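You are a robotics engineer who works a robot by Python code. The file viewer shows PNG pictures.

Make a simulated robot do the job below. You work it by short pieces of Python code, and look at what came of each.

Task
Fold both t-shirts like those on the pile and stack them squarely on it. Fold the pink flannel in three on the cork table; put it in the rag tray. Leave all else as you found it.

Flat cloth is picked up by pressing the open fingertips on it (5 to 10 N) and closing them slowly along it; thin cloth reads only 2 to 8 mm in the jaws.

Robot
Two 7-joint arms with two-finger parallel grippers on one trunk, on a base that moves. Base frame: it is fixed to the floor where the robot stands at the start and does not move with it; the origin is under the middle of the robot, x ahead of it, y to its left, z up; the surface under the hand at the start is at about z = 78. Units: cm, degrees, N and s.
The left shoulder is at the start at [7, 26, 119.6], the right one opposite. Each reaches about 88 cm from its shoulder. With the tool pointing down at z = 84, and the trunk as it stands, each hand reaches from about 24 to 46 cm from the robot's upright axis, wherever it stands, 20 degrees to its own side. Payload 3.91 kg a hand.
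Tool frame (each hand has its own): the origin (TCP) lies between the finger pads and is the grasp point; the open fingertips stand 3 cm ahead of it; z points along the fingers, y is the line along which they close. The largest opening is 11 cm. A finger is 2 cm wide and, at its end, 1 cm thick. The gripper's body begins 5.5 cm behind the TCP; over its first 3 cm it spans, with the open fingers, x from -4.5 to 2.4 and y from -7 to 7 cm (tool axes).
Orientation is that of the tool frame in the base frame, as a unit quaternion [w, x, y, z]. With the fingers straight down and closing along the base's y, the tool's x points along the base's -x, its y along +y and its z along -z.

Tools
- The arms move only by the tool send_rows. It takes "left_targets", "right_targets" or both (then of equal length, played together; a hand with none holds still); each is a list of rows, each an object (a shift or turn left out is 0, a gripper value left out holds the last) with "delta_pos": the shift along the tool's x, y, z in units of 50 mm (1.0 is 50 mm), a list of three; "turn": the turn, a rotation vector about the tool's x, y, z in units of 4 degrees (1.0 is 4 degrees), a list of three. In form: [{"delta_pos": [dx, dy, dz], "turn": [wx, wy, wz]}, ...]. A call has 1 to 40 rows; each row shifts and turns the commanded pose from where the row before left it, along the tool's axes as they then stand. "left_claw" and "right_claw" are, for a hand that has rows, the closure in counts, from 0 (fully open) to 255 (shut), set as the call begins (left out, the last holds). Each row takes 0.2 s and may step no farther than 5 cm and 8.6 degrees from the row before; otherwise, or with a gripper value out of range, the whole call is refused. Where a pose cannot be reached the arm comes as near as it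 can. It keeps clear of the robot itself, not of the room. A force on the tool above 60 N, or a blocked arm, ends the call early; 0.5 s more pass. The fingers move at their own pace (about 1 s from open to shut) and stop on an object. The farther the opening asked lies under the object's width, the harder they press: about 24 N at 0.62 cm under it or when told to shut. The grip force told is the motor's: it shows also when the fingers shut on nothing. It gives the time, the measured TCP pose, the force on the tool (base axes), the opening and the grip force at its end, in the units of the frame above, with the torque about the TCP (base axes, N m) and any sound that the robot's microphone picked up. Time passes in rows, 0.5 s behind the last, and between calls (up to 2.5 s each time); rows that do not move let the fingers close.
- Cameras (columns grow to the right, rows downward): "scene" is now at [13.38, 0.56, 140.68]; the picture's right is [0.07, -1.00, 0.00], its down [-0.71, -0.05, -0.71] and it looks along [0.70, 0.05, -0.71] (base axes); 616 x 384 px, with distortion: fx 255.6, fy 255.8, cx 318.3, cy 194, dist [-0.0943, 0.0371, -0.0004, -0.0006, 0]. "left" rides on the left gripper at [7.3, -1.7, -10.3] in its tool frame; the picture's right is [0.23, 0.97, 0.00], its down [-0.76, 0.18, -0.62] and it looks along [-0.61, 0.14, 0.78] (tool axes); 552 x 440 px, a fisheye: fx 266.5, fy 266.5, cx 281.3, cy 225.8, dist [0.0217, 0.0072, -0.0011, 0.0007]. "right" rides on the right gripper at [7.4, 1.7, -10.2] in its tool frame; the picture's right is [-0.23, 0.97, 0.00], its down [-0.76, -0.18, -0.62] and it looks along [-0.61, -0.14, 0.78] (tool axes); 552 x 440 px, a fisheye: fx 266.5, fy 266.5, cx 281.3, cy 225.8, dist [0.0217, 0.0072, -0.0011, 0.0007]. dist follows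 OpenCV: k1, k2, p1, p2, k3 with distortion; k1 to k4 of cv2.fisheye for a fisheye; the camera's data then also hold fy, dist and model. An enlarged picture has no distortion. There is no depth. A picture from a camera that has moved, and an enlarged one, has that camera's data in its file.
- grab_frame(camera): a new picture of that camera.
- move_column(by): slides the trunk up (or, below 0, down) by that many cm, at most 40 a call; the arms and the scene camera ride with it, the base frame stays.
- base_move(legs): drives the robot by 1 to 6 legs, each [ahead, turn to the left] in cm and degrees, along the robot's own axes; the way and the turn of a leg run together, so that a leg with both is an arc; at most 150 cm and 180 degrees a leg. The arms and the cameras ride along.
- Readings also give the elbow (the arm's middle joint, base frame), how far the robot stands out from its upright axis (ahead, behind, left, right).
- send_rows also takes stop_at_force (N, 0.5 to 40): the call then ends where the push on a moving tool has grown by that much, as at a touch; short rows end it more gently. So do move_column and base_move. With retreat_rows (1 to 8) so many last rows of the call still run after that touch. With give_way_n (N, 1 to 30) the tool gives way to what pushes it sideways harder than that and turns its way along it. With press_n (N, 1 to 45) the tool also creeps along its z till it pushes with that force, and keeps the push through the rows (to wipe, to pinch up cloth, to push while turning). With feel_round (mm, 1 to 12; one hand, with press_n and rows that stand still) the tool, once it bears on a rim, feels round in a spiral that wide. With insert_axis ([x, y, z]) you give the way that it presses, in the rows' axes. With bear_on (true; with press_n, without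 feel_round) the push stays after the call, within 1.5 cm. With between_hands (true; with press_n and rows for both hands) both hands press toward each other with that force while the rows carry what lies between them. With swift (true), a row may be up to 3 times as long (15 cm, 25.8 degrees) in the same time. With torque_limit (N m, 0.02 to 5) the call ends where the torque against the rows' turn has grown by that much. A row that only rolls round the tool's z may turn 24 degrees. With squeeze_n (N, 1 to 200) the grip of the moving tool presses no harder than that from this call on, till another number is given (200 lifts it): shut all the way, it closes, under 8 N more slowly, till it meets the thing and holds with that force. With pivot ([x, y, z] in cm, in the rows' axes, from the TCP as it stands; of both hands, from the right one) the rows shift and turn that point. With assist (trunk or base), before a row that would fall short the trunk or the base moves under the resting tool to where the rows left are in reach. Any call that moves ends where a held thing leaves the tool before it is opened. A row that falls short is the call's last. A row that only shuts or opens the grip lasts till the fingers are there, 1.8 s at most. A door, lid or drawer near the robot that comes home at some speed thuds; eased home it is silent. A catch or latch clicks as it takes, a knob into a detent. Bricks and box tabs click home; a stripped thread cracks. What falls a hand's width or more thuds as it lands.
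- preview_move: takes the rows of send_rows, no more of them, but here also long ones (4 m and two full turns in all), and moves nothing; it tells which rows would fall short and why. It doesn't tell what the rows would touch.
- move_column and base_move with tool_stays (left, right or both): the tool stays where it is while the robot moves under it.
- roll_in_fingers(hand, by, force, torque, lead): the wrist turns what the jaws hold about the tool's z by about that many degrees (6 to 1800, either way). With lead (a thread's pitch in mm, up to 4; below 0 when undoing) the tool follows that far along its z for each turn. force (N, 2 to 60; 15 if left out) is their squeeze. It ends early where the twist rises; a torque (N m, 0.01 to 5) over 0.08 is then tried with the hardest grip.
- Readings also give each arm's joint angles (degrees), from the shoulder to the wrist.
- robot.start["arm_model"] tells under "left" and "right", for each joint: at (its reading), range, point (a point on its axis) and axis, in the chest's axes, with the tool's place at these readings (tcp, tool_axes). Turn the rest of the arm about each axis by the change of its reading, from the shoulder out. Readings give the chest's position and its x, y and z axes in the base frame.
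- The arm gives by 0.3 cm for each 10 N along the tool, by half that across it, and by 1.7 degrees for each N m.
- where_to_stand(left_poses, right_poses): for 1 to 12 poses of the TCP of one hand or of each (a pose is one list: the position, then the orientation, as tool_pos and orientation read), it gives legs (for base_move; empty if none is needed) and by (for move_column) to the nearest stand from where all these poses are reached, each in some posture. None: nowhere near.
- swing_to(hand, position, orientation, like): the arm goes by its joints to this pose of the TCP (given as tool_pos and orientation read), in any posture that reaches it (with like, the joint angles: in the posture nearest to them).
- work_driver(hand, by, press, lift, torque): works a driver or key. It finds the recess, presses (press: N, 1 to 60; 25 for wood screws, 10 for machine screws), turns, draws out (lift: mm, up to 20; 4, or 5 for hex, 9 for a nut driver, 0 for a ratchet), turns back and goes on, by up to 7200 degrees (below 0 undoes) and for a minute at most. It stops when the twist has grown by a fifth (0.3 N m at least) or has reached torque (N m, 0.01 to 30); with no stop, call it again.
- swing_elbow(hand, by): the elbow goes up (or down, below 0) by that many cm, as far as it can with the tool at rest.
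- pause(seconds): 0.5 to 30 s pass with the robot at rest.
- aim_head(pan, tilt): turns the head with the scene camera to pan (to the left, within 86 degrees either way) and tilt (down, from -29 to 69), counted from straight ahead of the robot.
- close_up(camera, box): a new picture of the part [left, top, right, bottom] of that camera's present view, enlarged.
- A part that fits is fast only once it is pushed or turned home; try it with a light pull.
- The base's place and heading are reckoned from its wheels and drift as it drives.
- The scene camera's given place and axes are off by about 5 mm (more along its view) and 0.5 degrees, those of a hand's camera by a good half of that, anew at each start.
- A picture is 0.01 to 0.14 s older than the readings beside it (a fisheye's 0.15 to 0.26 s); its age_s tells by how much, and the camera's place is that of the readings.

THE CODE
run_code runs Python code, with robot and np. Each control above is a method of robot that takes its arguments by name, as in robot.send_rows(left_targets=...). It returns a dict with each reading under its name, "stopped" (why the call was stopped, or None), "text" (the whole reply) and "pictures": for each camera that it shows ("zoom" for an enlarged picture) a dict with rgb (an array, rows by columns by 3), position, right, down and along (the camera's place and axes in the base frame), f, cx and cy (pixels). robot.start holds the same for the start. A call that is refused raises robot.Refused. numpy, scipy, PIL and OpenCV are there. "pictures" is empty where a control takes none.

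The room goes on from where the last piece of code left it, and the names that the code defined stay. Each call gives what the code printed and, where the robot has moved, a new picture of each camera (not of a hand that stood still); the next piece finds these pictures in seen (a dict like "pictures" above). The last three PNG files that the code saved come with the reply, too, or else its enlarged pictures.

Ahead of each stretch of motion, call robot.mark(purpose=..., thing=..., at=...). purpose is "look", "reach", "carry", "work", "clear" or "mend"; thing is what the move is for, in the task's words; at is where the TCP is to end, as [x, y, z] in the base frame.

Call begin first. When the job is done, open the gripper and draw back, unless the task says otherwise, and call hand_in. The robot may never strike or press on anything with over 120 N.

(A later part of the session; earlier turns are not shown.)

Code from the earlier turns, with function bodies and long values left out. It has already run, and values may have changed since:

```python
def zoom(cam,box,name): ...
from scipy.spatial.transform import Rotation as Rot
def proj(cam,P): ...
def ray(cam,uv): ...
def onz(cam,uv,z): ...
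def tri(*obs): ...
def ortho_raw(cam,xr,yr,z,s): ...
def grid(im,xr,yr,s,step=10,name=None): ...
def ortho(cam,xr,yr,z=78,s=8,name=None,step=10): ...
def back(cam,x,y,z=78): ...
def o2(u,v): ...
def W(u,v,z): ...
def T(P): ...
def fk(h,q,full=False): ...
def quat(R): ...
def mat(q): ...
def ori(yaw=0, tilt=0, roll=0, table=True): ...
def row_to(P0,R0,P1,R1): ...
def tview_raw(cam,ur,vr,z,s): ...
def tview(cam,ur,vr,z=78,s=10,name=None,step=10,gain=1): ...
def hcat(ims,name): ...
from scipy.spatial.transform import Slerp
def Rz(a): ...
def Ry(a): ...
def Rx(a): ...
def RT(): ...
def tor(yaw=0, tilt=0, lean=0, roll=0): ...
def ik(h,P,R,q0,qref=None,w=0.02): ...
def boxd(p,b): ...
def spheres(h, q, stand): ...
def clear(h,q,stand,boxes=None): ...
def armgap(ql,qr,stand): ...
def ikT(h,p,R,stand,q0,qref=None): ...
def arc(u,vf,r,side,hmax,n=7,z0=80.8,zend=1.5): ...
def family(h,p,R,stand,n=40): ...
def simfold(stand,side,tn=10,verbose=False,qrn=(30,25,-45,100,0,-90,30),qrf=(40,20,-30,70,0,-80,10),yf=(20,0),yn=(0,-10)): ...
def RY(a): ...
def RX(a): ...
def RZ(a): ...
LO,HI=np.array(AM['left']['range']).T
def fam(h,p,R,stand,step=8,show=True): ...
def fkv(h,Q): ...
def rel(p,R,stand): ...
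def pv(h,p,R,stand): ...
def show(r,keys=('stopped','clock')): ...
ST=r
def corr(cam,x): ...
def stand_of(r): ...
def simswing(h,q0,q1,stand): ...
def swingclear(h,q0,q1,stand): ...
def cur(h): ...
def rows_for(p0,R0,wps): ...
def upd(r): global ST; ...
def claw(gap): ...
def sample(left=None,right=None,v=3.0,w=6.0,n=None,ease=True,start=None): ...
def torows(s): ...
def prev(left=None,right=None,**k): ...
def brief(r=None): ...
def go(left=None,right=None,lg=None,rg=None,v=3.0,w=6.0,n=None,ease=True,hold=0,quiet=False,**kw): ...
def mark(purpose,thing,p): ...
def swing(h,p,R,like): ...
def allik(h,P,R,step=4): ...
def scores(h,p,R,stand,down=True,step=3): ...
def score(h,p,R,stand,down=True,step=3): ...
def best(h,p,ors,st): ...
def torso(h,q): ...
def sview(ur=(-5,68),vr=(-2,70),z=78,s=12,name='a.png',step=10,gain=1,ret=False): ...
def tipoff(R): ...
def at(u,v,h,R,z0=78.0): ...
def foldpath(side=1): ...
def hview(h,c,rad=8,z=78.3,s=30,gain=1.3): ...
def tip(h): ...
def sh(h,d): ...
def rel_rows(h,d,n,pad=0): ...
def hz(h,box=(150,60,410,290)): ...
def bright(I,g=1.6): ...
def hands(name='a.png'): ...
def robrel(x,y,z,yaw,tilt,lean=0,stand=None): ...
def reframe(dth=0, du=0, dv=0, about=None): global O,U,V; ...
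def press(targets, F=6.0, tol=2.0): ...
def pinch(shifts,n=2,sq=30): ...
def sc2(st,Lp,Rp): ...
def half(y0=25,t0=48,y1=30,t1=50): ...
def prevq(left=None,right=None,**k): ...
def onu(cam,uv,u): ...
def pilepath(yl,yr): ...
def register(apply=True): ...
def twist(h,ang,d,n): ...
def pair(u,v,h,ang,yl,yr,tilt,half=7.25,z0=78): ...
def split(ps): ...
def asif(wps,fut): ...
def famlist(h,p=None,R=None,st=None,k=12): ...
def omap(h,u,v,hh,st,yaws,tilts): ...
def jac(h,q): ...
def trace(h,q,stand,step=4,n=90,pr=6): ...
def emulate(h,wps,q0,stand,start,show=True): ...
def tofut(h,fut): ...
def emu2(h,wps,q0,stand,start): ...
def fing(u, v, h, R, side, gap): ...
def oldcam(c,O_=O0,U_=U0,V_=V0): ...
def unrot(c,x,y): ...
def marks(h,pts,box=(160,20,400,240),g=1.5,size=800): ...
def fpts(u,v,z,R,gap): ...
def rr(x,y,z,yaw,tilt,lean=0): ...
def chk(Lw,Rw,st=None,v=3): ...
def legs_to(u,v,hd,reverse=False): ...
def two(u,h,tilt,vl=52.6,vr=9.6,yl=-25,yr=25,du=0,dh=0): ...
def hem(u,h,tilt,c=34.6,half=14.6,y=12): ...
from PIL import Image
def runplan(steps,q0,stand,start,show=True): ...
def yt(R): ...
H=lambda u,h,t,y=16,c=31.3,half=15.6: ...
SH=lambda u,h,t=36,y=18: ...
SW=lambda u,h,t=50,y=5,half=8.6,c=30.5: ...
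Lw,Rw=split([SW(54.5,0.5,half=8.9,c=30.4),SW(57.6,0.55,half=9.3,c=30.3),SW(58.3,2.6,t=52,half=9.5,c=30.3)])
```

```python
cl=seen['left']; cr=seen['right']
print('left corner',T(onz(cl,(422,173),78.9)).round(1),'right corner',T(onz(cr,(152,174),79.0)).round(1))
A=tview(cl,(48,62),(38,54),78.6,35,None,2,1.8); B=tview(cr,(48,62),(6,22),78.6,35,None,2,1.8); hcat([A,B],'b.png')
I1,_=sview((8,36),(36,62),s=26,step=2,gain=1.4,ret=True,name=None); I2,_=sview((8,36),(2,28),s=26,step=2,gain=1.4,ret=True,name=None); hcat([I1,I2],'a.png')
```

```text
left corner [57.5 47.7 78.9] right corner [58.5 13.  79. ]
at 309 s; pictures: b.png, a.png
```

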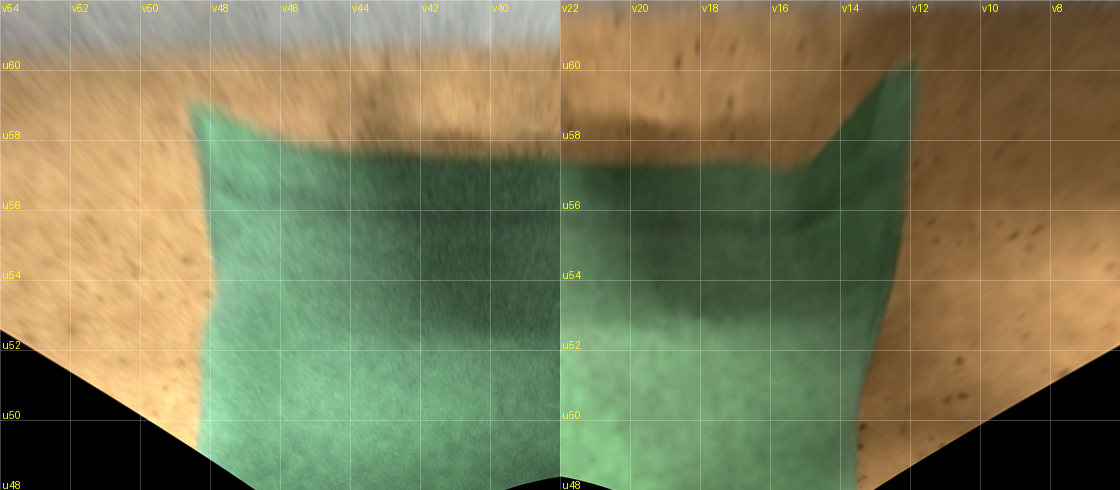

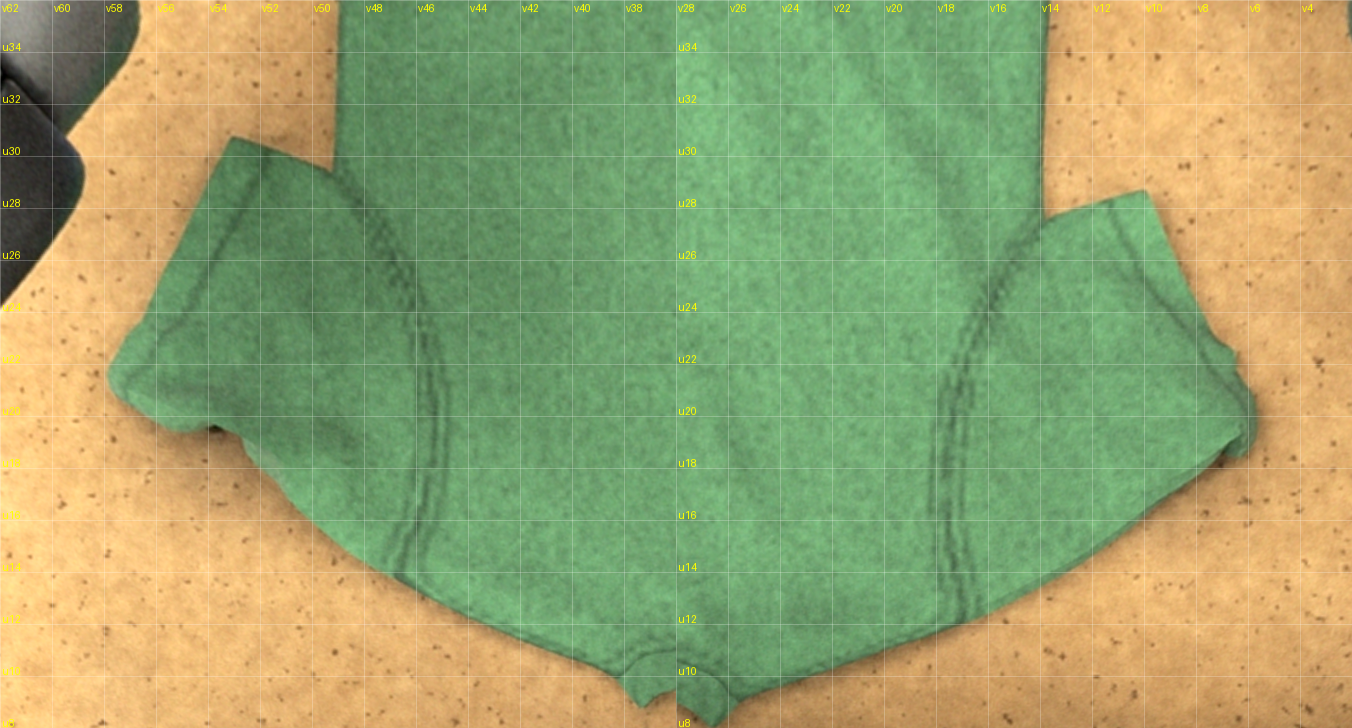

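```python
def arc(p0,p1,hmax,R0,R1,n=5,h0=0.3,h1=1.5):
    out=[]; sl=Slerp([0,1],Rot.from_matrix([R0,R1]))
    for i in range(1,n+1):
        a=np.pi*i/n; s=(1-np.cos(a))/2; p=np.array(p0)+(np.array(p1)-np.array(p0))*s
        out.append(at(p[0],p[1],h0+(h1-h0)*s+hmax*np.sin(a),sl(s).as_matrix()))
    return out
def simfold(st,Ls,Lw,Rs,Rw,qL=None,qR=None):
    res={}
    for h,s_,w,q in (('left',Ls,Lw,qL),('right',Rs,Rw,qR)):
        if q is None: m,q=score(h,s_[0],s_[1],st)
        if q is None: print(h,'unreachable'); return
        Q,err=emu2(h,w,q,st,s_); res[h]=Q
        print('   ',h,'q0',np.round(q),'end',Q[-1].round(0),'err',round(err,2),'margin',round(np.minimum(Q-LO,HI-Q).min()),'shelf',round(min(clear(h,x,st) for x in Q[::2]),1),'torso',round(min(torso(h,x) for x in Q[::3]),1))
    a,b=res['left'],res['right']; print('    gap',[round(armgap(a[int(t*(len(a)-1))],b[int(t*(len(b)-1))],st)) for t in np.linspace(0,1,6)])
for st in ((-22.1,30.5,16,126.3),(-22.1,30.5,22,126.3),(-19,30.5,14,126.3),(-19,30.5,20,126.3)):
    print(st)
    Rl0,Rl1,Rr0,Rr1=tor(-10,38),tor(-30,44),tor(22,50),tor(5,50)
    simfold(st,at(22.6,54.6,0.3,Rl0),arc((22.6,54.6),(21.8,29.9),9.5,Rl0,Rl1,h1=2),at(54.5,46.6,0.3,Rr0),arc((54.5,46.6),(54.1,34.7),4.5,Rr0,Rr1,h1=1.3))
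```

```text
(-22.1, 30.5, 16, 126.3)
    left q0 [ 27.  30. -55. 110. -37. -61.  75.] end [ 51.   7. -98. 103. -20. -61.  86.] err 0.0 margin 0 shelf 16.1 torso 4.3
    right q0 [ 59.   1. -87.  39. -12. -33.  91.] end [ 57.  17. -84.  63. -14. -55. 101.] err 0.0 margin 26 shelf 2.4 torso 3.6
    gap [17, 17, 15, 14, 12, 12]
(-22.1, 30.5, 22, 126.3)
    left q0 [ 50.  28. -86. 106. -32. -54.  94.] end [  55.    1. -103.   98.  -22.  -57.   90.] err 0.0 margin 16 shelf 16.9 torso 3.2
    right q0 [ 57.  13. -83.  53. -11. -40.  91.] end [ 53.  26. -79.  71. -12. -59. 100.] err 0.0 margin 36 shelf 2.4 torso 5.5
    gap [17, 17, 15, 14, 12, 12]
(-19, 30.5, 14, 126.3)
    left q0 [  4.  21. -28. 117. -38. -67.  51.] end [  64.    4. -117.  109.  -19.  -65.  110.] err 0.43 margin 0 shelf 12.7 torso 4.2
    right q0 [ 60.   2. -93.  47. -13. -38.  97.] end [ 58.  16. -88.  68. -16. -58. 107.] err 0.0 margin 26 shelf 1.3 torso 3.6
    gap [17, 17, 15, 14, 12, 12]
(-19, 30.5, 20, 126.3)
    left q0 [ 22.  27. -52. 112. -37. -63.  69.] end [  54.    4. -106.  105.  -19.  -62.   92.] err 0.01 margin 0 shelf 15.8 torso 3.7
    right q0 [ 53.  12. -80.  59.  -8. -46.  84.] end [ 49.  24. -77.  76.  -7. -64.  93.] err 0.0 margin 36 shelf 3.6 torso 5.3
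    gap [17, 17, 15, 14, 12, 12]
at 309 s; pictures: none, as the robot has not moved
```

```python
s0=stand_of(ST); fut=(s0[0],s0[1],22.4,s0[3])
Rl0,Rl1,Rr0,Rr1=tor(-10,40),tor(-26,44),tor(18,53),tor(8,53)
preL=at(21.8,55.6,3.5,Rl0); preR=at(53,46.8,3.2,Rr0)
Lw=[at(50,40.5,5,tor(-8,51))]+asif([preL],fut); Rw=[at(56.5,20,3.4,tor(2,53))]+asif([preR],fut)
print([ (p+tipoff(R)).round(1) for p,R in Lw+Rw])
QL,e1=emu2('left',Lw,ST['left_joint angles'],s0,cur('left')); QR,e2=emu2('right',Rw,ST['right_joint angles'],s0,cur('right'))
print(e1,e2,QL[-1].round(),QR[-1].round(),[round(armgap(QL[int(t*(len(QL)-1))],QR[int(t*(len(QR)-1))],s0)) for t in np.linspace(0,1,6)])
print('turn shelf',[(round(clear('left',QL[-1],(s0[0],s0[1],a,s0[3])),1),round(clear('right',QR[-1],(s0[0],s0[1],a,s0[3])),1)) for a in (0,5,10,15,22)])
simfold(fut,preL,[at(22.6,54.6,0.3,Rl0)]+arc((22.6,54.6),(21.8,29.9),9.5,Rl0,Rl1,h1=2),preR,[at(54.5,46.6,0.3,Rr0)]+arc((54.5,46.6),(54.1,34.7),4.5,Rr0,Rr1,h1=1.3),QL[-1],QR[-1])
```

```text
[array([50. , 40.5, 83. ]), array([28. , 37.3, 81.5]), array([56.5, 20. , 81.4]), array([53.6, 17.5, 81.2])]
0.00012525414122232476 1.398153814177795e-05 [ 23.  21. -43. 111. -50. -63.  71.] [ 44.  12. -61.  63.   6. -52.  60.] [4, 6, 9, 11, 13, 16]
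turn shelf [(np.float64(16.0), np.float64(10.8)), (np.float64(16.4), np.float64(10.0)), (np.float64(17.8), np.float64(9.4)), (np.float64(19.8), np.float64(9.3)), (np.float64(21.3), np.float64(9.9))]
    left q0 [ 23.  21. -43. 111. -50. -63.  71.] end [ 48.   1. -96.  98. -20. -62.  82.] err 0.01 margin 0 shelf 17.3 torso 3.0
    right q0 [ 44.  12. -61.  63.   6. -52.  60.] end [ 38.  23. -59.  73.  11. -56.  62.] err 0.0 margin 32 shelf 8.6 torso 4.9
    gap [16, 14, 13, 11, 10, 10]
at 309 s; pictures: none, as the robot has not moved
```

```python
mark('reach','green t-shirt',(21,55.8,84))
if chk(Lw,Rw):
    go(Lw,Rw,lg=4,rg=4,v=3.2)
    upd(robot.base_move(legs=[[0,22]])); brief()
    register()
    print(tip('left'),tip('right'))
    sview((0,66),(0,64),name='a.png',s=14,step=5)
    hcat([hview('left',(23,55)),hview('right',(55,46))],'b.png')
    hands('c.png')
```

```text
left err 0.0 end [ 23.  21. -43. 111. -50. -63.  71.] shelf 6.8 elbow z 94
  right err 0.0 end [ 44.  12. -61.  63.   6. -52.  60.] shelf 6.9 elbow z 100
  every row is in reach
t 312.1 stopped: None stand [-22.1  30.5   0.4 126.3]
  left [26.85 37.99 84.21] F [0.6, 0.0, -0.2] gap 4.02 gf 0.0 q [26, 23, -47, 111, -48, -62, 73] shelf 15.9
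  right [51.75 17.67 83.61] F [0.2, 0.0, -0.3] gap 4.0 gf 0.0 q [44, 11, -60, 63, 5, -52, 59] shelf 10.6
t 313.8 stopped: None stand [-22.1  30.4  22.7 126.3]
  left [20.43 55.88 84.28] F [0.0, 0.0, -0.1] gap 4.02 gf 0.1 q [26, 23, -47, 111, -49, -62, 74] shelf 21.5
  right [51.18 46.47 83.66] F [-0.1, -0.3, -0.2] gap 4.0 gf 0.0 q [44, 12, -60, 63, 5, -52, 59] shelf 9.8
register [0.46 0.28 0.34] n 22 inliers [10, 9, 0]
[21.75 55.32 81.47] [52.94 46.48 81.21]
at 314 s; pictures: scene, right, left, a.png, b.png, c.png
```

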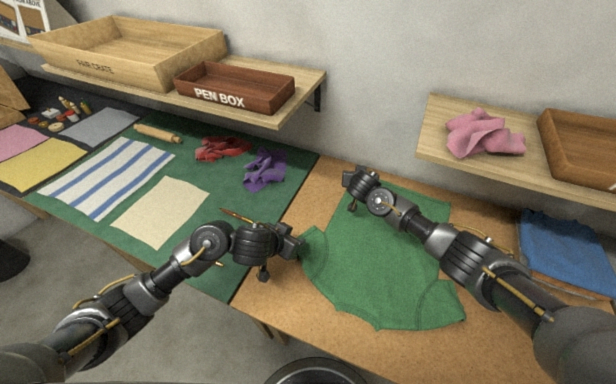

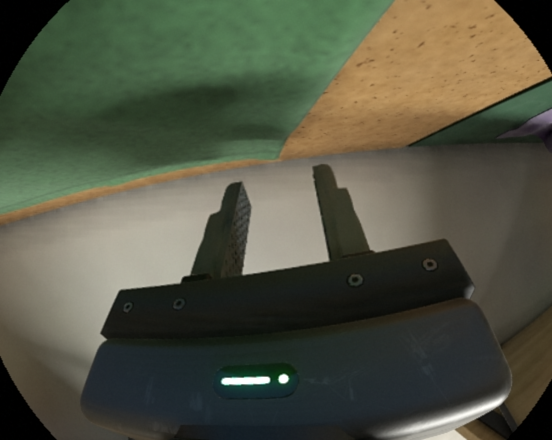

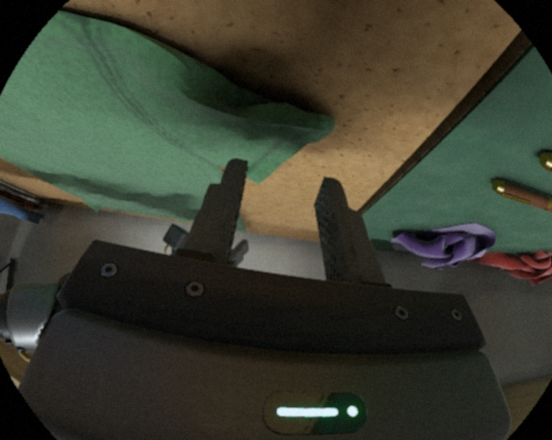

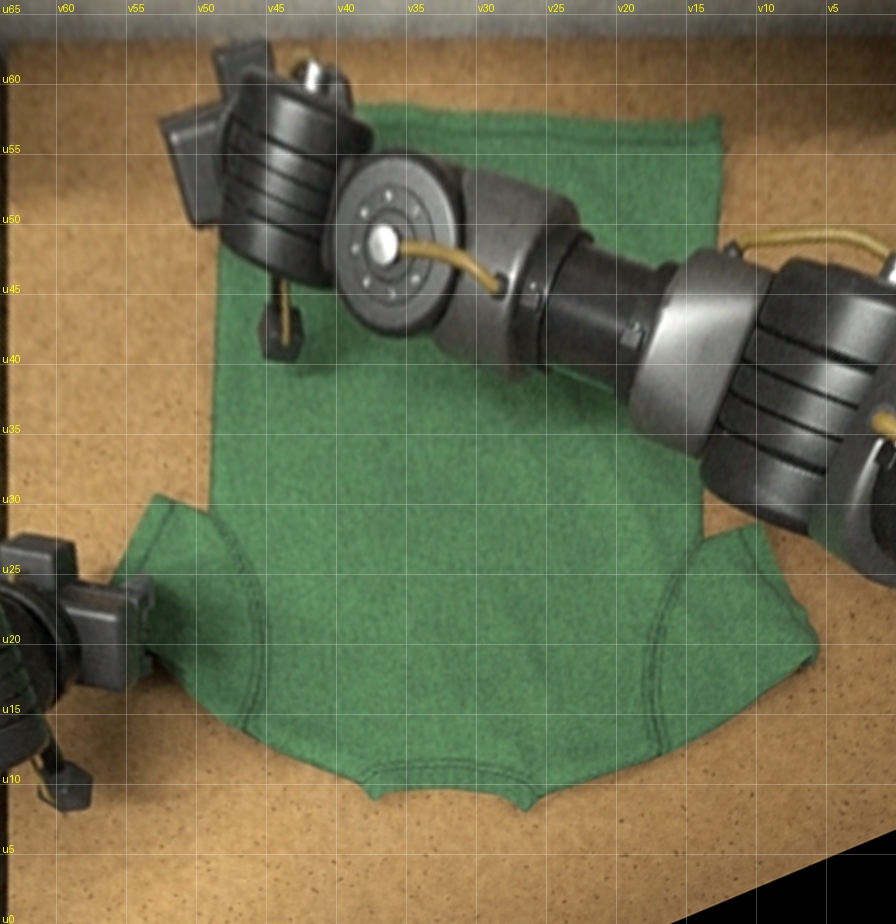

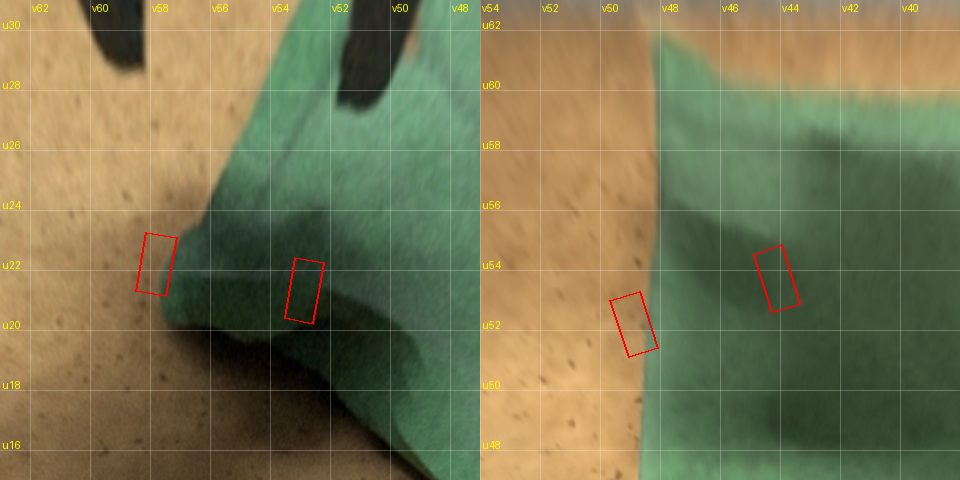

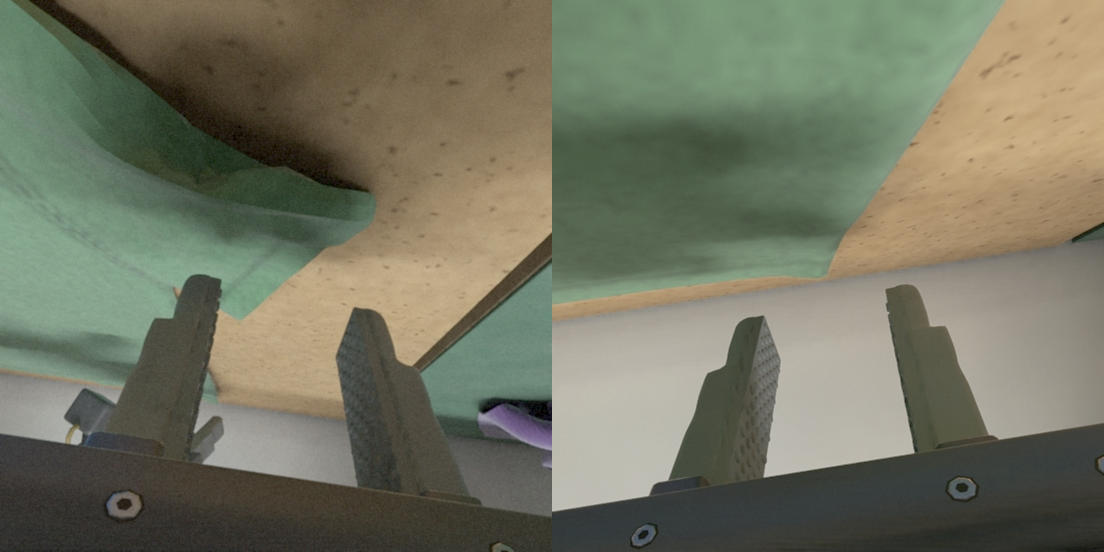

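```python
st=stand_of(ST)
Rl0,Rl1,Rr0,Rr1=tor(-10,40),tor(-26,44),tor(20,50),tor(27,48)
simfold(st,cur('left'),[at(22.4,55.7,0.3,Rl0)]+arc((22.2,54.4),(21.4,30.1),9.5,Rl0,Rl1,h1=2),cur('right'),[at(55.2,46.4,0.3,Rr0)]+arc((55.6,45.2),(55.2,36.1),4.0,Rr0,Rr1,h1=1.3),ST['left_joint angles'],ST['right_joint angles'])
mark('reach','green t-shirt',(21,55.9,81))
press({'left':(22.4,55.7,78.25,Rl0),'right':(55.2,46.45,78.25,Rr0)},F=5.5)
hands('b.png')
pinch({'left':(-0.22,-1.28,0),'right':(0.3,-1.25,0)},sq=200)
hands('c.png'); print(tip('left'),tip('right'))
```

```text
left q0 [ 26.  23. -47. 111. -49. -62.  74.] end [ 49.   2. -97.  99. -20. -62.  83.] err 0.01 margin 0 shelf 17.7 torso 3.1
    right q0 [ 44.  12. -60.  63.   5. -52.  59.] end [ 40.  24. -48.  69. -16. -41.  59.] err 0.0 margin 31 shelf 5.9 torso 4.8
    gap [17, 17, 16, 16, 14, 15]
pressed {'left': ([22.4, 55.72, 78.33], [0.5, 0.8, 4.4]), 'right': ([55.16, 46.47, 78.27], [0.3, -0.3, 3.9])}
t 317.6 stopped: None stand [-22.4  30.5  22.1 126.3]
  left [20.85 54.63 81.14] F [-0.2, -1.1, 4.2] gap 0.3 gf 23.9 q [24, 23, -53, 106, -31, -60, 61] shelf 23.7
  right [53.77 44.6  80.81] F [-0.3, -0.6, 3.2] gap 0.45 gf 24.4 q [46, 10, -56, 52, -1, -43, 58] shelf 8.7
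[22.17 54.38 78.34] [55.46 45.21 78.28]
at 318 s; pictures: scene, right, left, b.png, c.png
```

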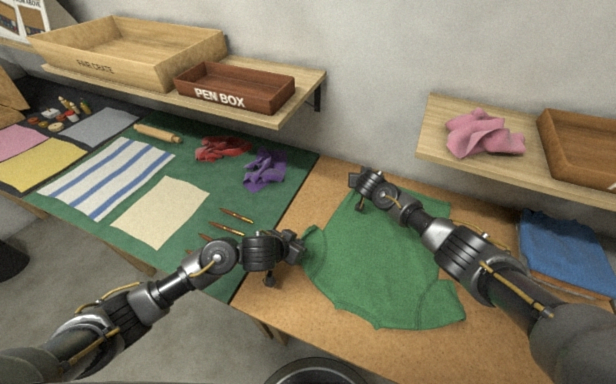

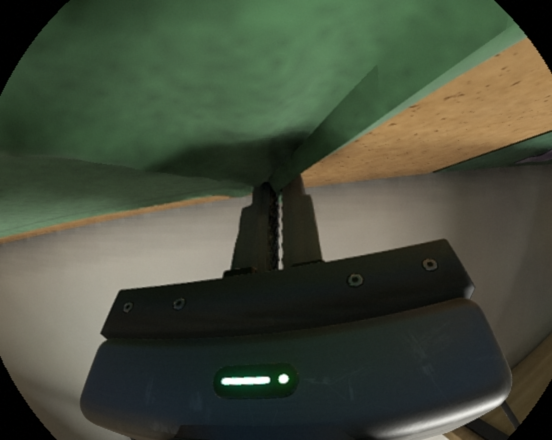

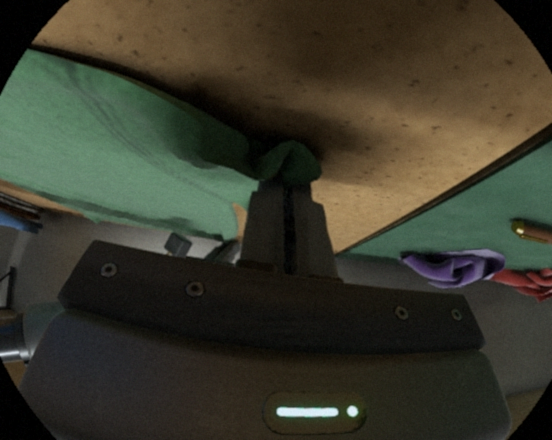

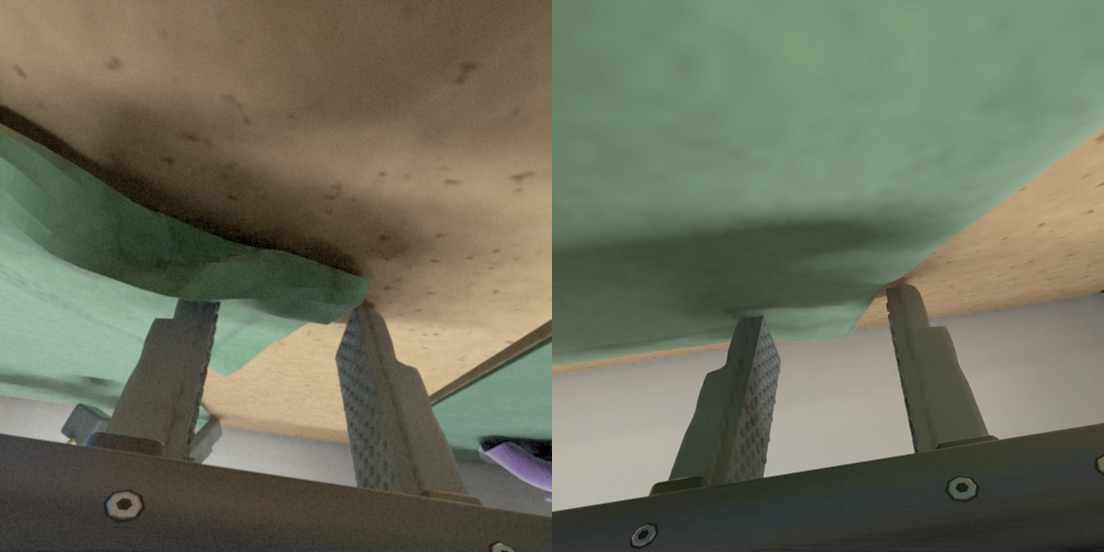

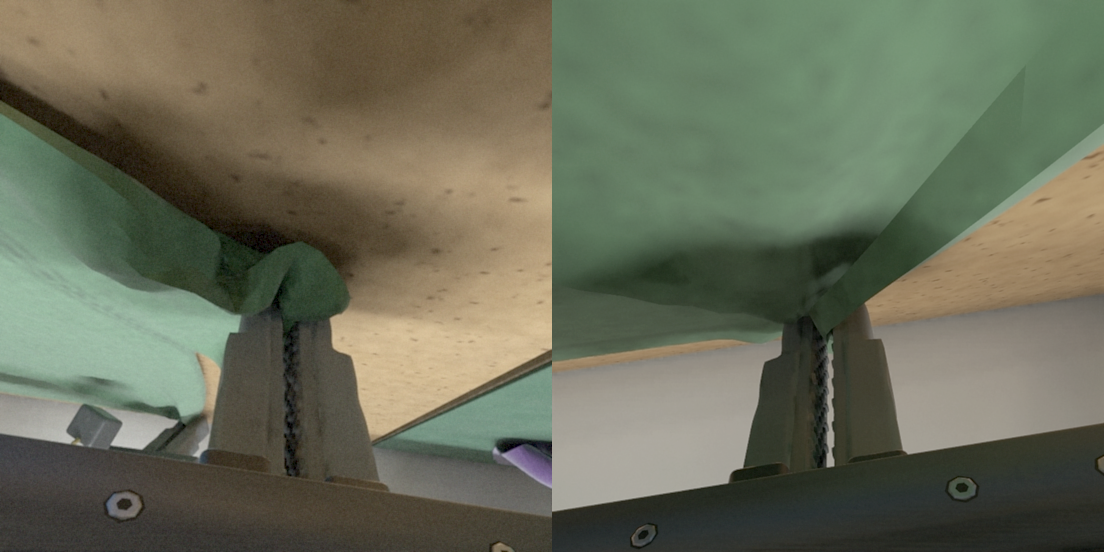

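```python
Lw=arc((22.17,54.38),(21.4,30.3),9.5,Rl0,Rl1,n=6,h1=2); Rw=arc((55.46,45.2),(55.2,36.1),3.8,Rr0,Rr1,n=6,h1=1.4)
mark('work','green t-shirt',(20,31,82.6))
if chk(Lw,Rw):
    go(Lw,Rw,v=2.2)
    sview((0,66),(0,64),name='a.png',s=14,step=5)
    hands('c.png'); print(tip('left'),tip('right'))
```

```text
left err 0.01 end [ 49.   2. -98.  99. -20. -62.  84.] shelf 17.7 elbow z 101
  right err 0.0 end [ 39.  24. -46.  69. -16. -41.  58.] shelf 5.8 elbow z 100
  every row is in reach
t 321.6 stopped: None stand [-22.3  30.5  22.1 126.4]
  left [20.2  31.02 82.42] F [0.3, 0.4, 0.3] gap 0.3 gf 23.9 q [52, 1, -101, 98, -22, -61, 90] shelf 24.2
  right [53.8  35.34 81.8 ] F [-0.2, -0.2, 0.1] gap 0.45 gf 24.0 q [40, 24, -47, 68, -17, -41, 59] shelf 7.5
[21.54 30.38 79.69] [55.29 36.11 79.18]
at 322 s; pictures: scene, right, left, a.png, c.png
```

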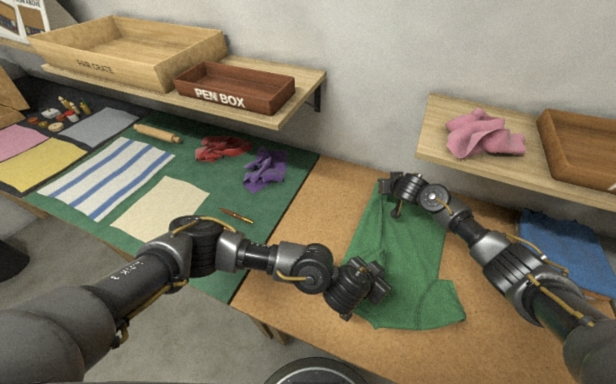

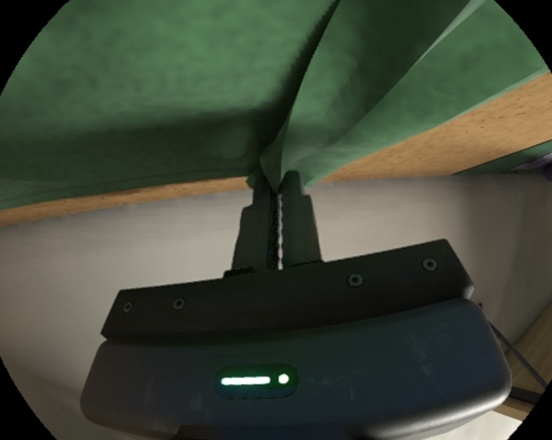

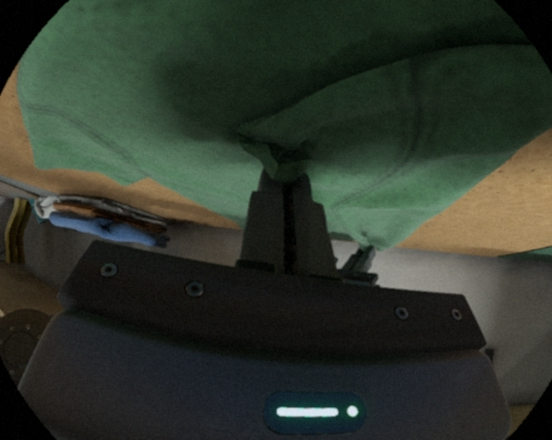

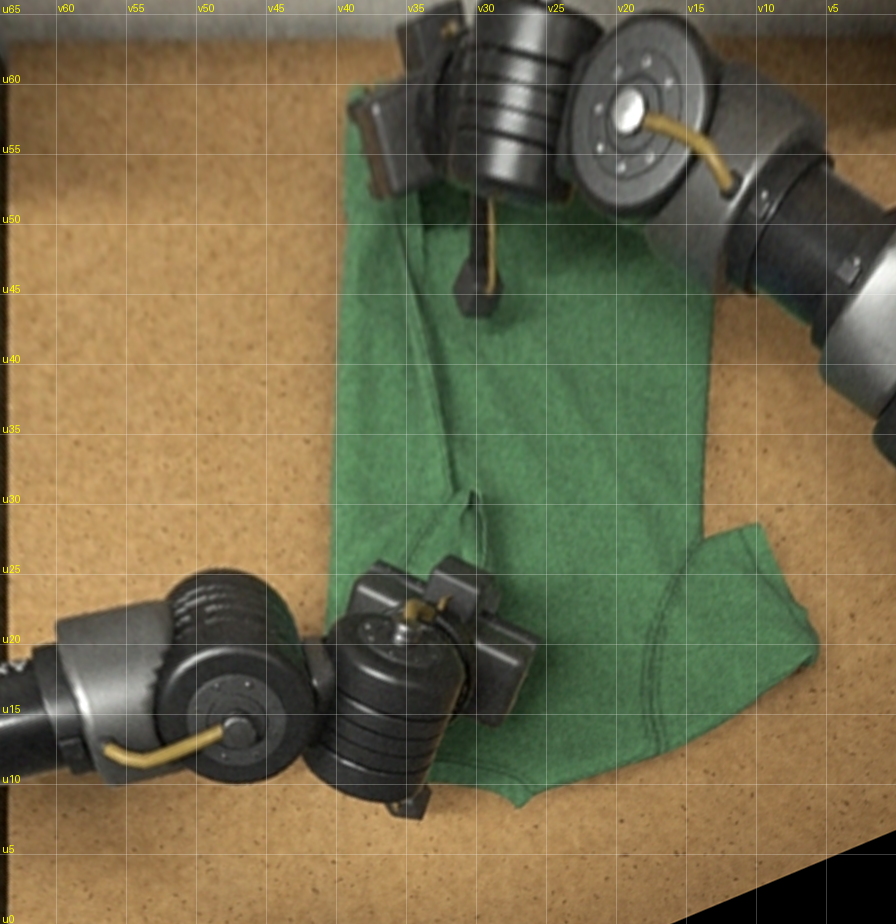

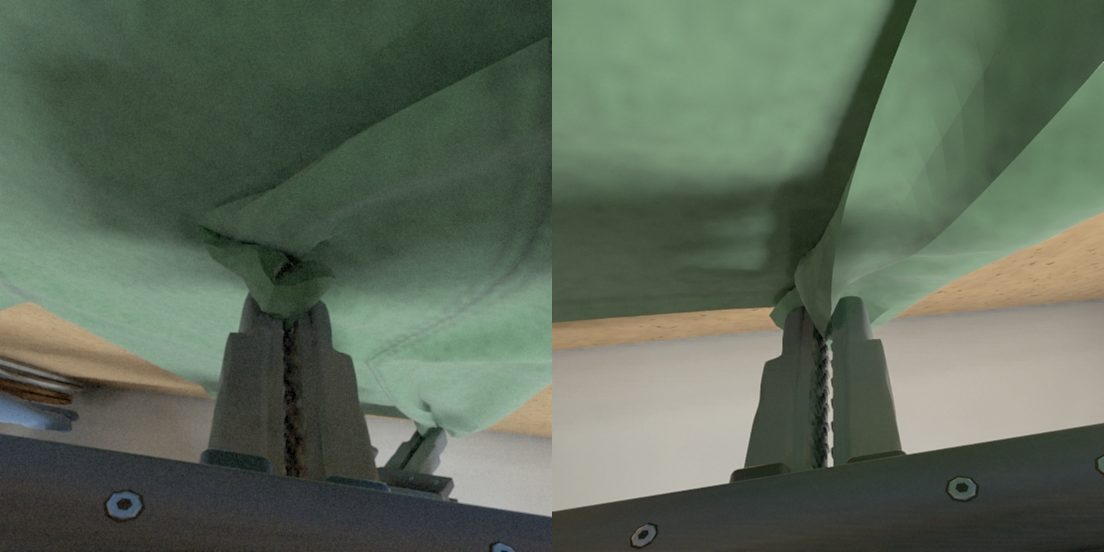

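```python
mark('clear','green t-shirt',(19,27,87))
go([at(21.5,30.1,1.8,Rl1)],[at(55.3,35.9,1.3,Rr1)],lg=3,rg=3,v=0.1,ease=False,hold=1,quiet=True)
Lw=[at(21.4,26.6,1.9,Rl1),at(21,25.5,6.5,Rl1)]; Rw=[at(55.2,32.2,1.3,Rr1),at(53.5,31,5.5,tor(24,50))]
go(Lw,Rw,v=1.8)
sview((0,66),(0,64),name='a.png',s=14,step=5)
hands('c.png'); print(tip('left'),tip('right'))
```

```text
t 325.2 stopped: None stand [-22.3  30.5  22.1 126.4]
  left [19.62 26.16 87.24] F [0.2, 0.1, -0.2] gap 3.01 gf 0.1 q [47, -6, -89, 99, -38, -68, 93] shelf 21.2
  right [51.85 30.38 86.03] F [0.0, 0.1, -0.3] gap 3.04 gf 0.1 q [34, 32, -42, 85, -19, -49, 64] shelf 6.0
[20.97 25.49 84.52] [53.49 31.1  83.49]
at 325 s; pictures: scene, right, left, a.png, c.png
```

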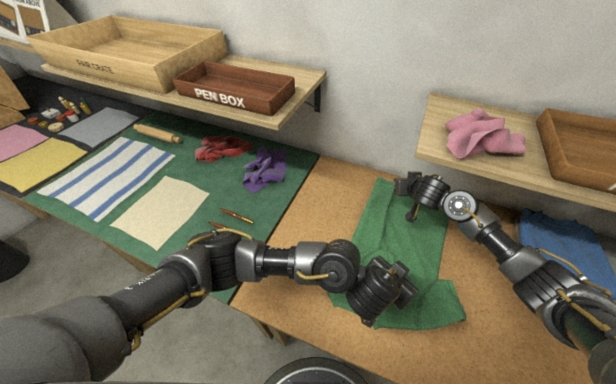

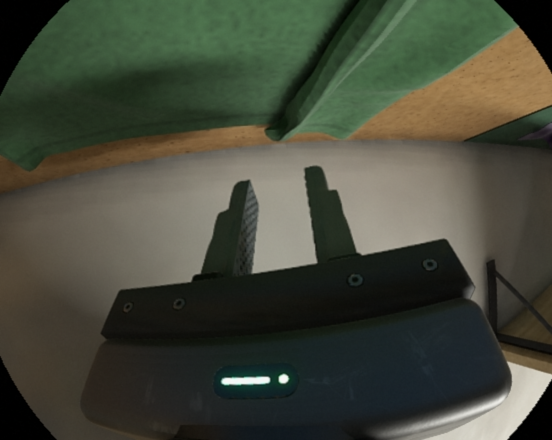

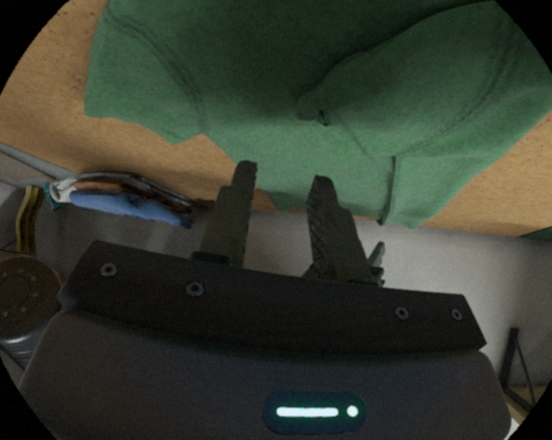

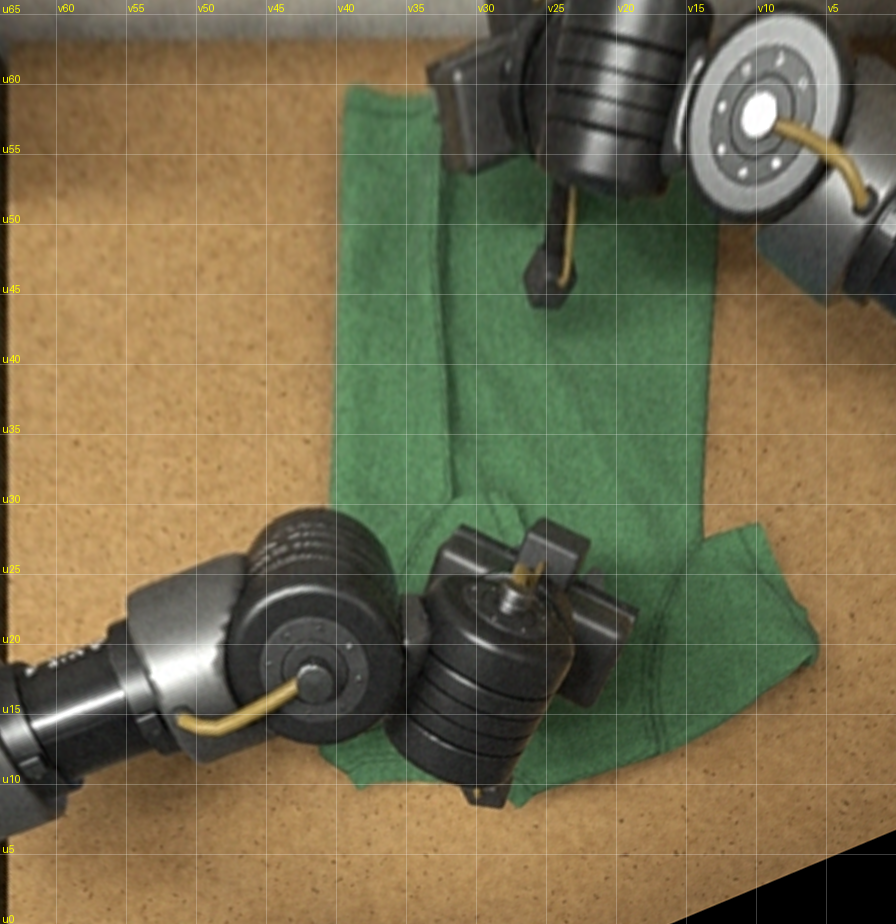

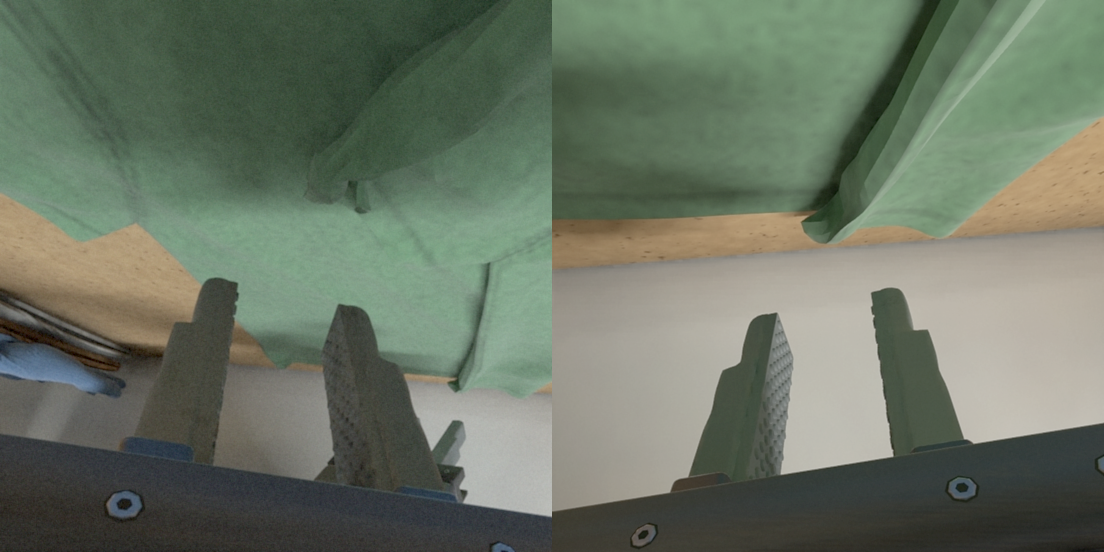

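```python
s0=stand_of(ST); fut=(s0[0],s0[1],-22,s0[3])
Rr0,Rr1,Rl0,Rl1=tor(10,40),tor(26,44),tor(-20,50),tor(-27,48)
preL=at(42,18.5,7.5,tor(-20,50)); preR=at(20,7.5,4.5,Rr0)
Lw=[at(22,42,8.5,tor(-10,46))]+asif([preL],fut); Rw=[at(42,35,6.5,tor(34,46))]+asif([preR],fut)
print([ (p+tipoff(R)).round(1) for p,R in Lw+Rw])
S_=sample(Lw,Rw,v=1.5,w=3)
def emu_pair(Lw,Rw,st,qL,qR,sL,sR):
    S_=sample(Lw,Rw,v=1.5,w=3,start={'left':sL,'right':sR}); out={}
    for h,q,s in (('left',qL,sL),('right',qR,sR)):
        Q=[];err=0
        for p,R in S_[h][1]:
            Qi,e=emu2(h,[(p,R)],q,st,s); q=Qi[-1]; s=(p,R); Q.append(q); err=max(err,e)
        out[h]=np.array(Q); print('  ',h,'err',round(err,2),'end',Q[-1].round(),'margin',round(np.minimum(out[h]-LO,HI-out[h]).min()),'shelf',round(min(clear(h,x,st) for x in Q[::2]),1),'torso',round(min(torso(h,x) for x in Q[::3]),1),'elbow z',round(fk(h,Q[-1],True)[2][3][2]+st[3]))
    print('   min gap',round(min(armgap(a,b,st) for a,b in zip(out['left'][::2],out['right'][::2])),1))
    return out['left'][-1],out['right'][-1]
qL,qR=emu_pair(Lw,Rw,s0,ST['left_joint angles'],ST['right_joint angles'],cur('left'),cur('right'))
print('turn shelf',[(round(clear('left',qL,(s0[0],s0[1],a,s0[3])),1),round(clear('right',qR,(s0[0],s0[1],a,s0[3])),1)) for a in (22,10,0,-10,-22)])
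qL,qR=emu_pair([at(52,14.8,3.2,Rl0),at(54.5,14.6,0.3,Rl0)]+arc((54.8,15.8),(55.2,26.3),4,Rl0,Rl1,h1=1.4),[at(20.3,7.5,2.5,Rr0),at(21,7.7,0.3,Rr0)]+arc((20.8,9),(21.6,34.3),9.5,Rr0,Rr1,h1=2.4),fut,qL,qR,preL,preR)
```

```text
[array([22. , 42. , 86.5]), array([32.2, 66.7, 85.5]), array([42. , 35. , 84.5]), array([24.1, 43.5, 82.5])]
   left err 0.0 end [ 54.  26. -79.  96. -27. -71. 107.] margin 18 shelf 13.6 torso 1.8 elbow z 106
   right err 0.0 end [ 25.  22. -47. 115. -54. -67.  80.] margin 29 shelf 5.3 torso 7.3 elbow z 95
   min gap 5.2
turn shelf [(np.float64(13.4), np.float64(12.9)), (np.float64(9.2), np.float64(14.5)), (np.float64(8.8), np.float64(17.1)), (np.float64(7.4), np.float64(20.4)), (np.float64(5.0), np.float64(23.9))]
   left err 0.0 end [ 59.  32. -88.  70. -15. -34.  94.] margin 35 shelf 0.7 torso 5.5 elbow z 109
   right err 0.06 end [  55.   -5. -104.   95.  -25.  -61.   99.] margin 0 shelf 18.7 torso 1.9 elbow z 104
   min gap 12.2
at 325 s; pictures: none, as the robot has not moved
```

```python
for name,pre,mid in (('A',at(42,18.5,7.5,tor(-20,50)),[at(22,42,6,tor(-25,50))]),
                 ('B',at(50,16,8,tor(-20,54)),[at(24,45,6,tor(-10,52))]),
                 ('C',at(42,18.5,7.5,tor(-20,50)),[at(20,42,6,tor(10,46))]),
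                 ('D',at(42,18.5,7.5,tor(-12,56)),[at(22,42,6,tor(5,56))]),
                 ('E',at(42,18.5,7.5,tor(-12,56)),[at(16,48,5,tor(-15,40))])):
    print(name)
    Lw=mid+asif([pre],fut); Rw=[at(42,35,6.5,tor(34,46))]+asif([preR],fut)
    qL,qR=emu_pair(Lw,Rw,s0,ST['left_joint angles'],ST['right_joint angles'],cur('left'),cur('right'))
    for Rl0,Rl1 in ((tor(-20,50),tor(-27,48)),(tor(-14,54),tor(-22,52))):
        w=[at(52,14.8,3.2,Rl0),at(54.5,14.6,0.3,Rl0)]+arc((54.8,15.8),(55.2,26.3),4,Rl0,Rl1,h1=1.4)+[at(55,30,1.4,Rl1),at(53,31,5,Rl1)]
        Q,e=emu2('left',w,qL,fut,pre); print('    fold shelf',round(min(clear('left',x,fut) for x in Q),1),'end',Q[-1].round())
```

```text
A
   left err 0.0 end [ 50.  26. -75.  97. -22. -72.  98.] margin 19 shelf 13.8 torso 1.9 elbow z 104
   right err 0.0 end [ 25.  22. -47. 115. -54. -67.  80.] margin 29 shelf 5.3 torso 7.3 elbow z 95
   min gap 6.3
    fold shelf 0.3 end [ 55.  42. -79.  85. -20. -40.  92.]
    fold shelf 0.4 end [ 57.  41. -86.  87. -10. -46.  95.]
B
   left err 0.0 end [ 62.  22. -89.  80. -17. -59. 105.] margin 19 shelf 9.9 torso 1.8 elbow z 110
   right err 0.0 end [ 25.  22. -47. 115. -54. -67.  81.] margin 29 shelf 5.2 torso 7.1 elbow z 95
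   min gap 7.1
    fold shelf -1.4 end [ 62.  42. -91.  85. -17. -38.  99.]
    fold shelf -1.0 end [ 62.  41. -96.  87.  -9. -45. 101.]
C
   left err 0.0 end [ 54.  26. -79.  97. -27. -71. 106.] margin 18 shelf 13.7 torso 1.7 elbow z 106
   right err 0.0 end [ 25.  22. -47. 115. -54. -67.  81.] margin 29 shelf 5.2 torso 7.2 elbow z 95
   min gap 4.3
    fold shelf -0.9 end [ 59.  42. -86.  85. -18. -39.  97.]
    fold shelf -0.7 end [ 61.  41. -94.  87.  -9. -45.  99.]
D
   left err 0.0 end [ 57.  23. -92.  95.  -7. -80. 105.] margin 18 shelf 15.0 torso 1.8 elbow z 107
   right err 0.0 end [ 25.  22. -47. 115. -54. -67.  80.] margin 29 shelf 5.3 torso 7.3 elbow z 95
   min gap 3.7
    fold shelf -0.5 end [ 58.  42. -83.  85. -19. -39.  95.]
    fold shelf -0.4 end [ 59.  41. -91.  87. -10. -45.  98.]
E
   left err 0.02 end [ 56.  24. -92.  96.   2. -80.  96.] margin 19 shelf 14.6 torso 1.9 elbow z 106
   right err 0.0 end [ 25.  22. -47. 115. -54. -67.  81.] margin 29 shelf 5.0 torso 7.4 elbow z 95
   min gap 8.6
    fold shelf 1.4 end [ 52.  41. -73.  85. -21. -41.  88.]
    fold shelf 1.4 end [ 53.  41. -81.  87. -10. -46.  91.]
at 325 s; pictures: none, as the robot has not moved
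```

```python
Rr0,Rr1,Rl0,Rl1=tor(10,40),tor(26,44),tor(-20,50),tor(-27,48)
preL=at(42,18.5,7,tor(-20,50))
Lw=[at(21,44,6,tor(-22,47))]+asif([preL],fut); Rw=[at(42,35,6,tor(34,46))]+asif([preR],fut)
mark('reach','green t-shirt',(53,15.3,81))
if chk(Lw,Rw):
    go(Lw,Rw,lg=4,rg=4,v=3.6,w=7)
    ez=T(ST['left_elbow'])[2]; print('elbow',ez)
    upd(robot.swing_elbow(hand='left',by=float(round(96-ez)))); brief()
    s=stand_of(ST); print([(round(clear('left',ST['left_joint angles'],(s[0],s[1],a,s[3])),1)) for a in (22,10,0,-10,-22)])
    upd(robot.base_move(legs=[[0,float(round(-22-s[2],1))]])); brief()
    register()
    print(tip('left'),tip('right'))
    sview((0,66),(0,64),name='a.png',s=14,step=5)
    hcat([hview('left',(53,15)),hview('right',(21,8))],'b.png')
    hands('c.png')
```

```text
left err 0.0 end [ 50.  26. -76.  96. -20. -72.  97.] shelf 13.8 elbow z 104
  right err 0.0 end [ 25.  22. -47. 115. -54. -67.  80.] shelf 5.6 elbow z 95
  every row is in reach
t 328.9 stopped: None stand [-22.3  30.5  22.1 126.4]
  left [30.52 65.98 87.65] F [0.2, -0.1, 0.0] gap 4.0 gf 0.0 q [50, 26, -76, 97, -20, -72, 98] shelf 13.7
  right [23.23 42.29 85.33] F [-0.3, -0.2, -0.3] gap 4.03 gf 0.1 q [25, 22, -48, 116, -54, -66, 81] shelf 12.8
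elbow 104.4
t 330.2 stopped: None stand [-22.3  30.5  22.1 126.4]
  left [30.5  65.96 87.68] F [0.1, 0.1, 0.5] gap 4.0 gf 0.1 q [34, 20, -60, 97, 16, -72, 47] shelf 13.8
  right [23.22 42.26 85.34] F [-0.4, -0.3, -0.5] gap 4.03 gf 0.1 q [25, 22, -48, 116, -54, -66, 81] shelf 12.8
[np.float64(13.8), np.float64(13.1), np.float64(13.9), np.float64(9.6), np.float64(9.5)]
t 332.8 stopped: None stand [-22.3  30.6 -22.4 126.4]
  left [40.18 18.72 87.64] F [0.3, -0.2, 0.2] gap 4.0 gf 0.0 q [34, 20, -60, 97, 17, -72, 48] shelf 9.6
  right [18.4   6.94 85.29] F [-0.1, -0.1, -0.8] gap 4.03 gf 0.0 q [25, 22, -48, 115, -54, -66, 81] shelf 24.2
register [-0.42 -0.24 -0.6 ] n 32 inliers [13, 8, 9]
[42.1  18.84 85.11] [20.    7.76 82.48]
at 333 s; pictures: scene, right, left, a.png, b.png, c.png
```

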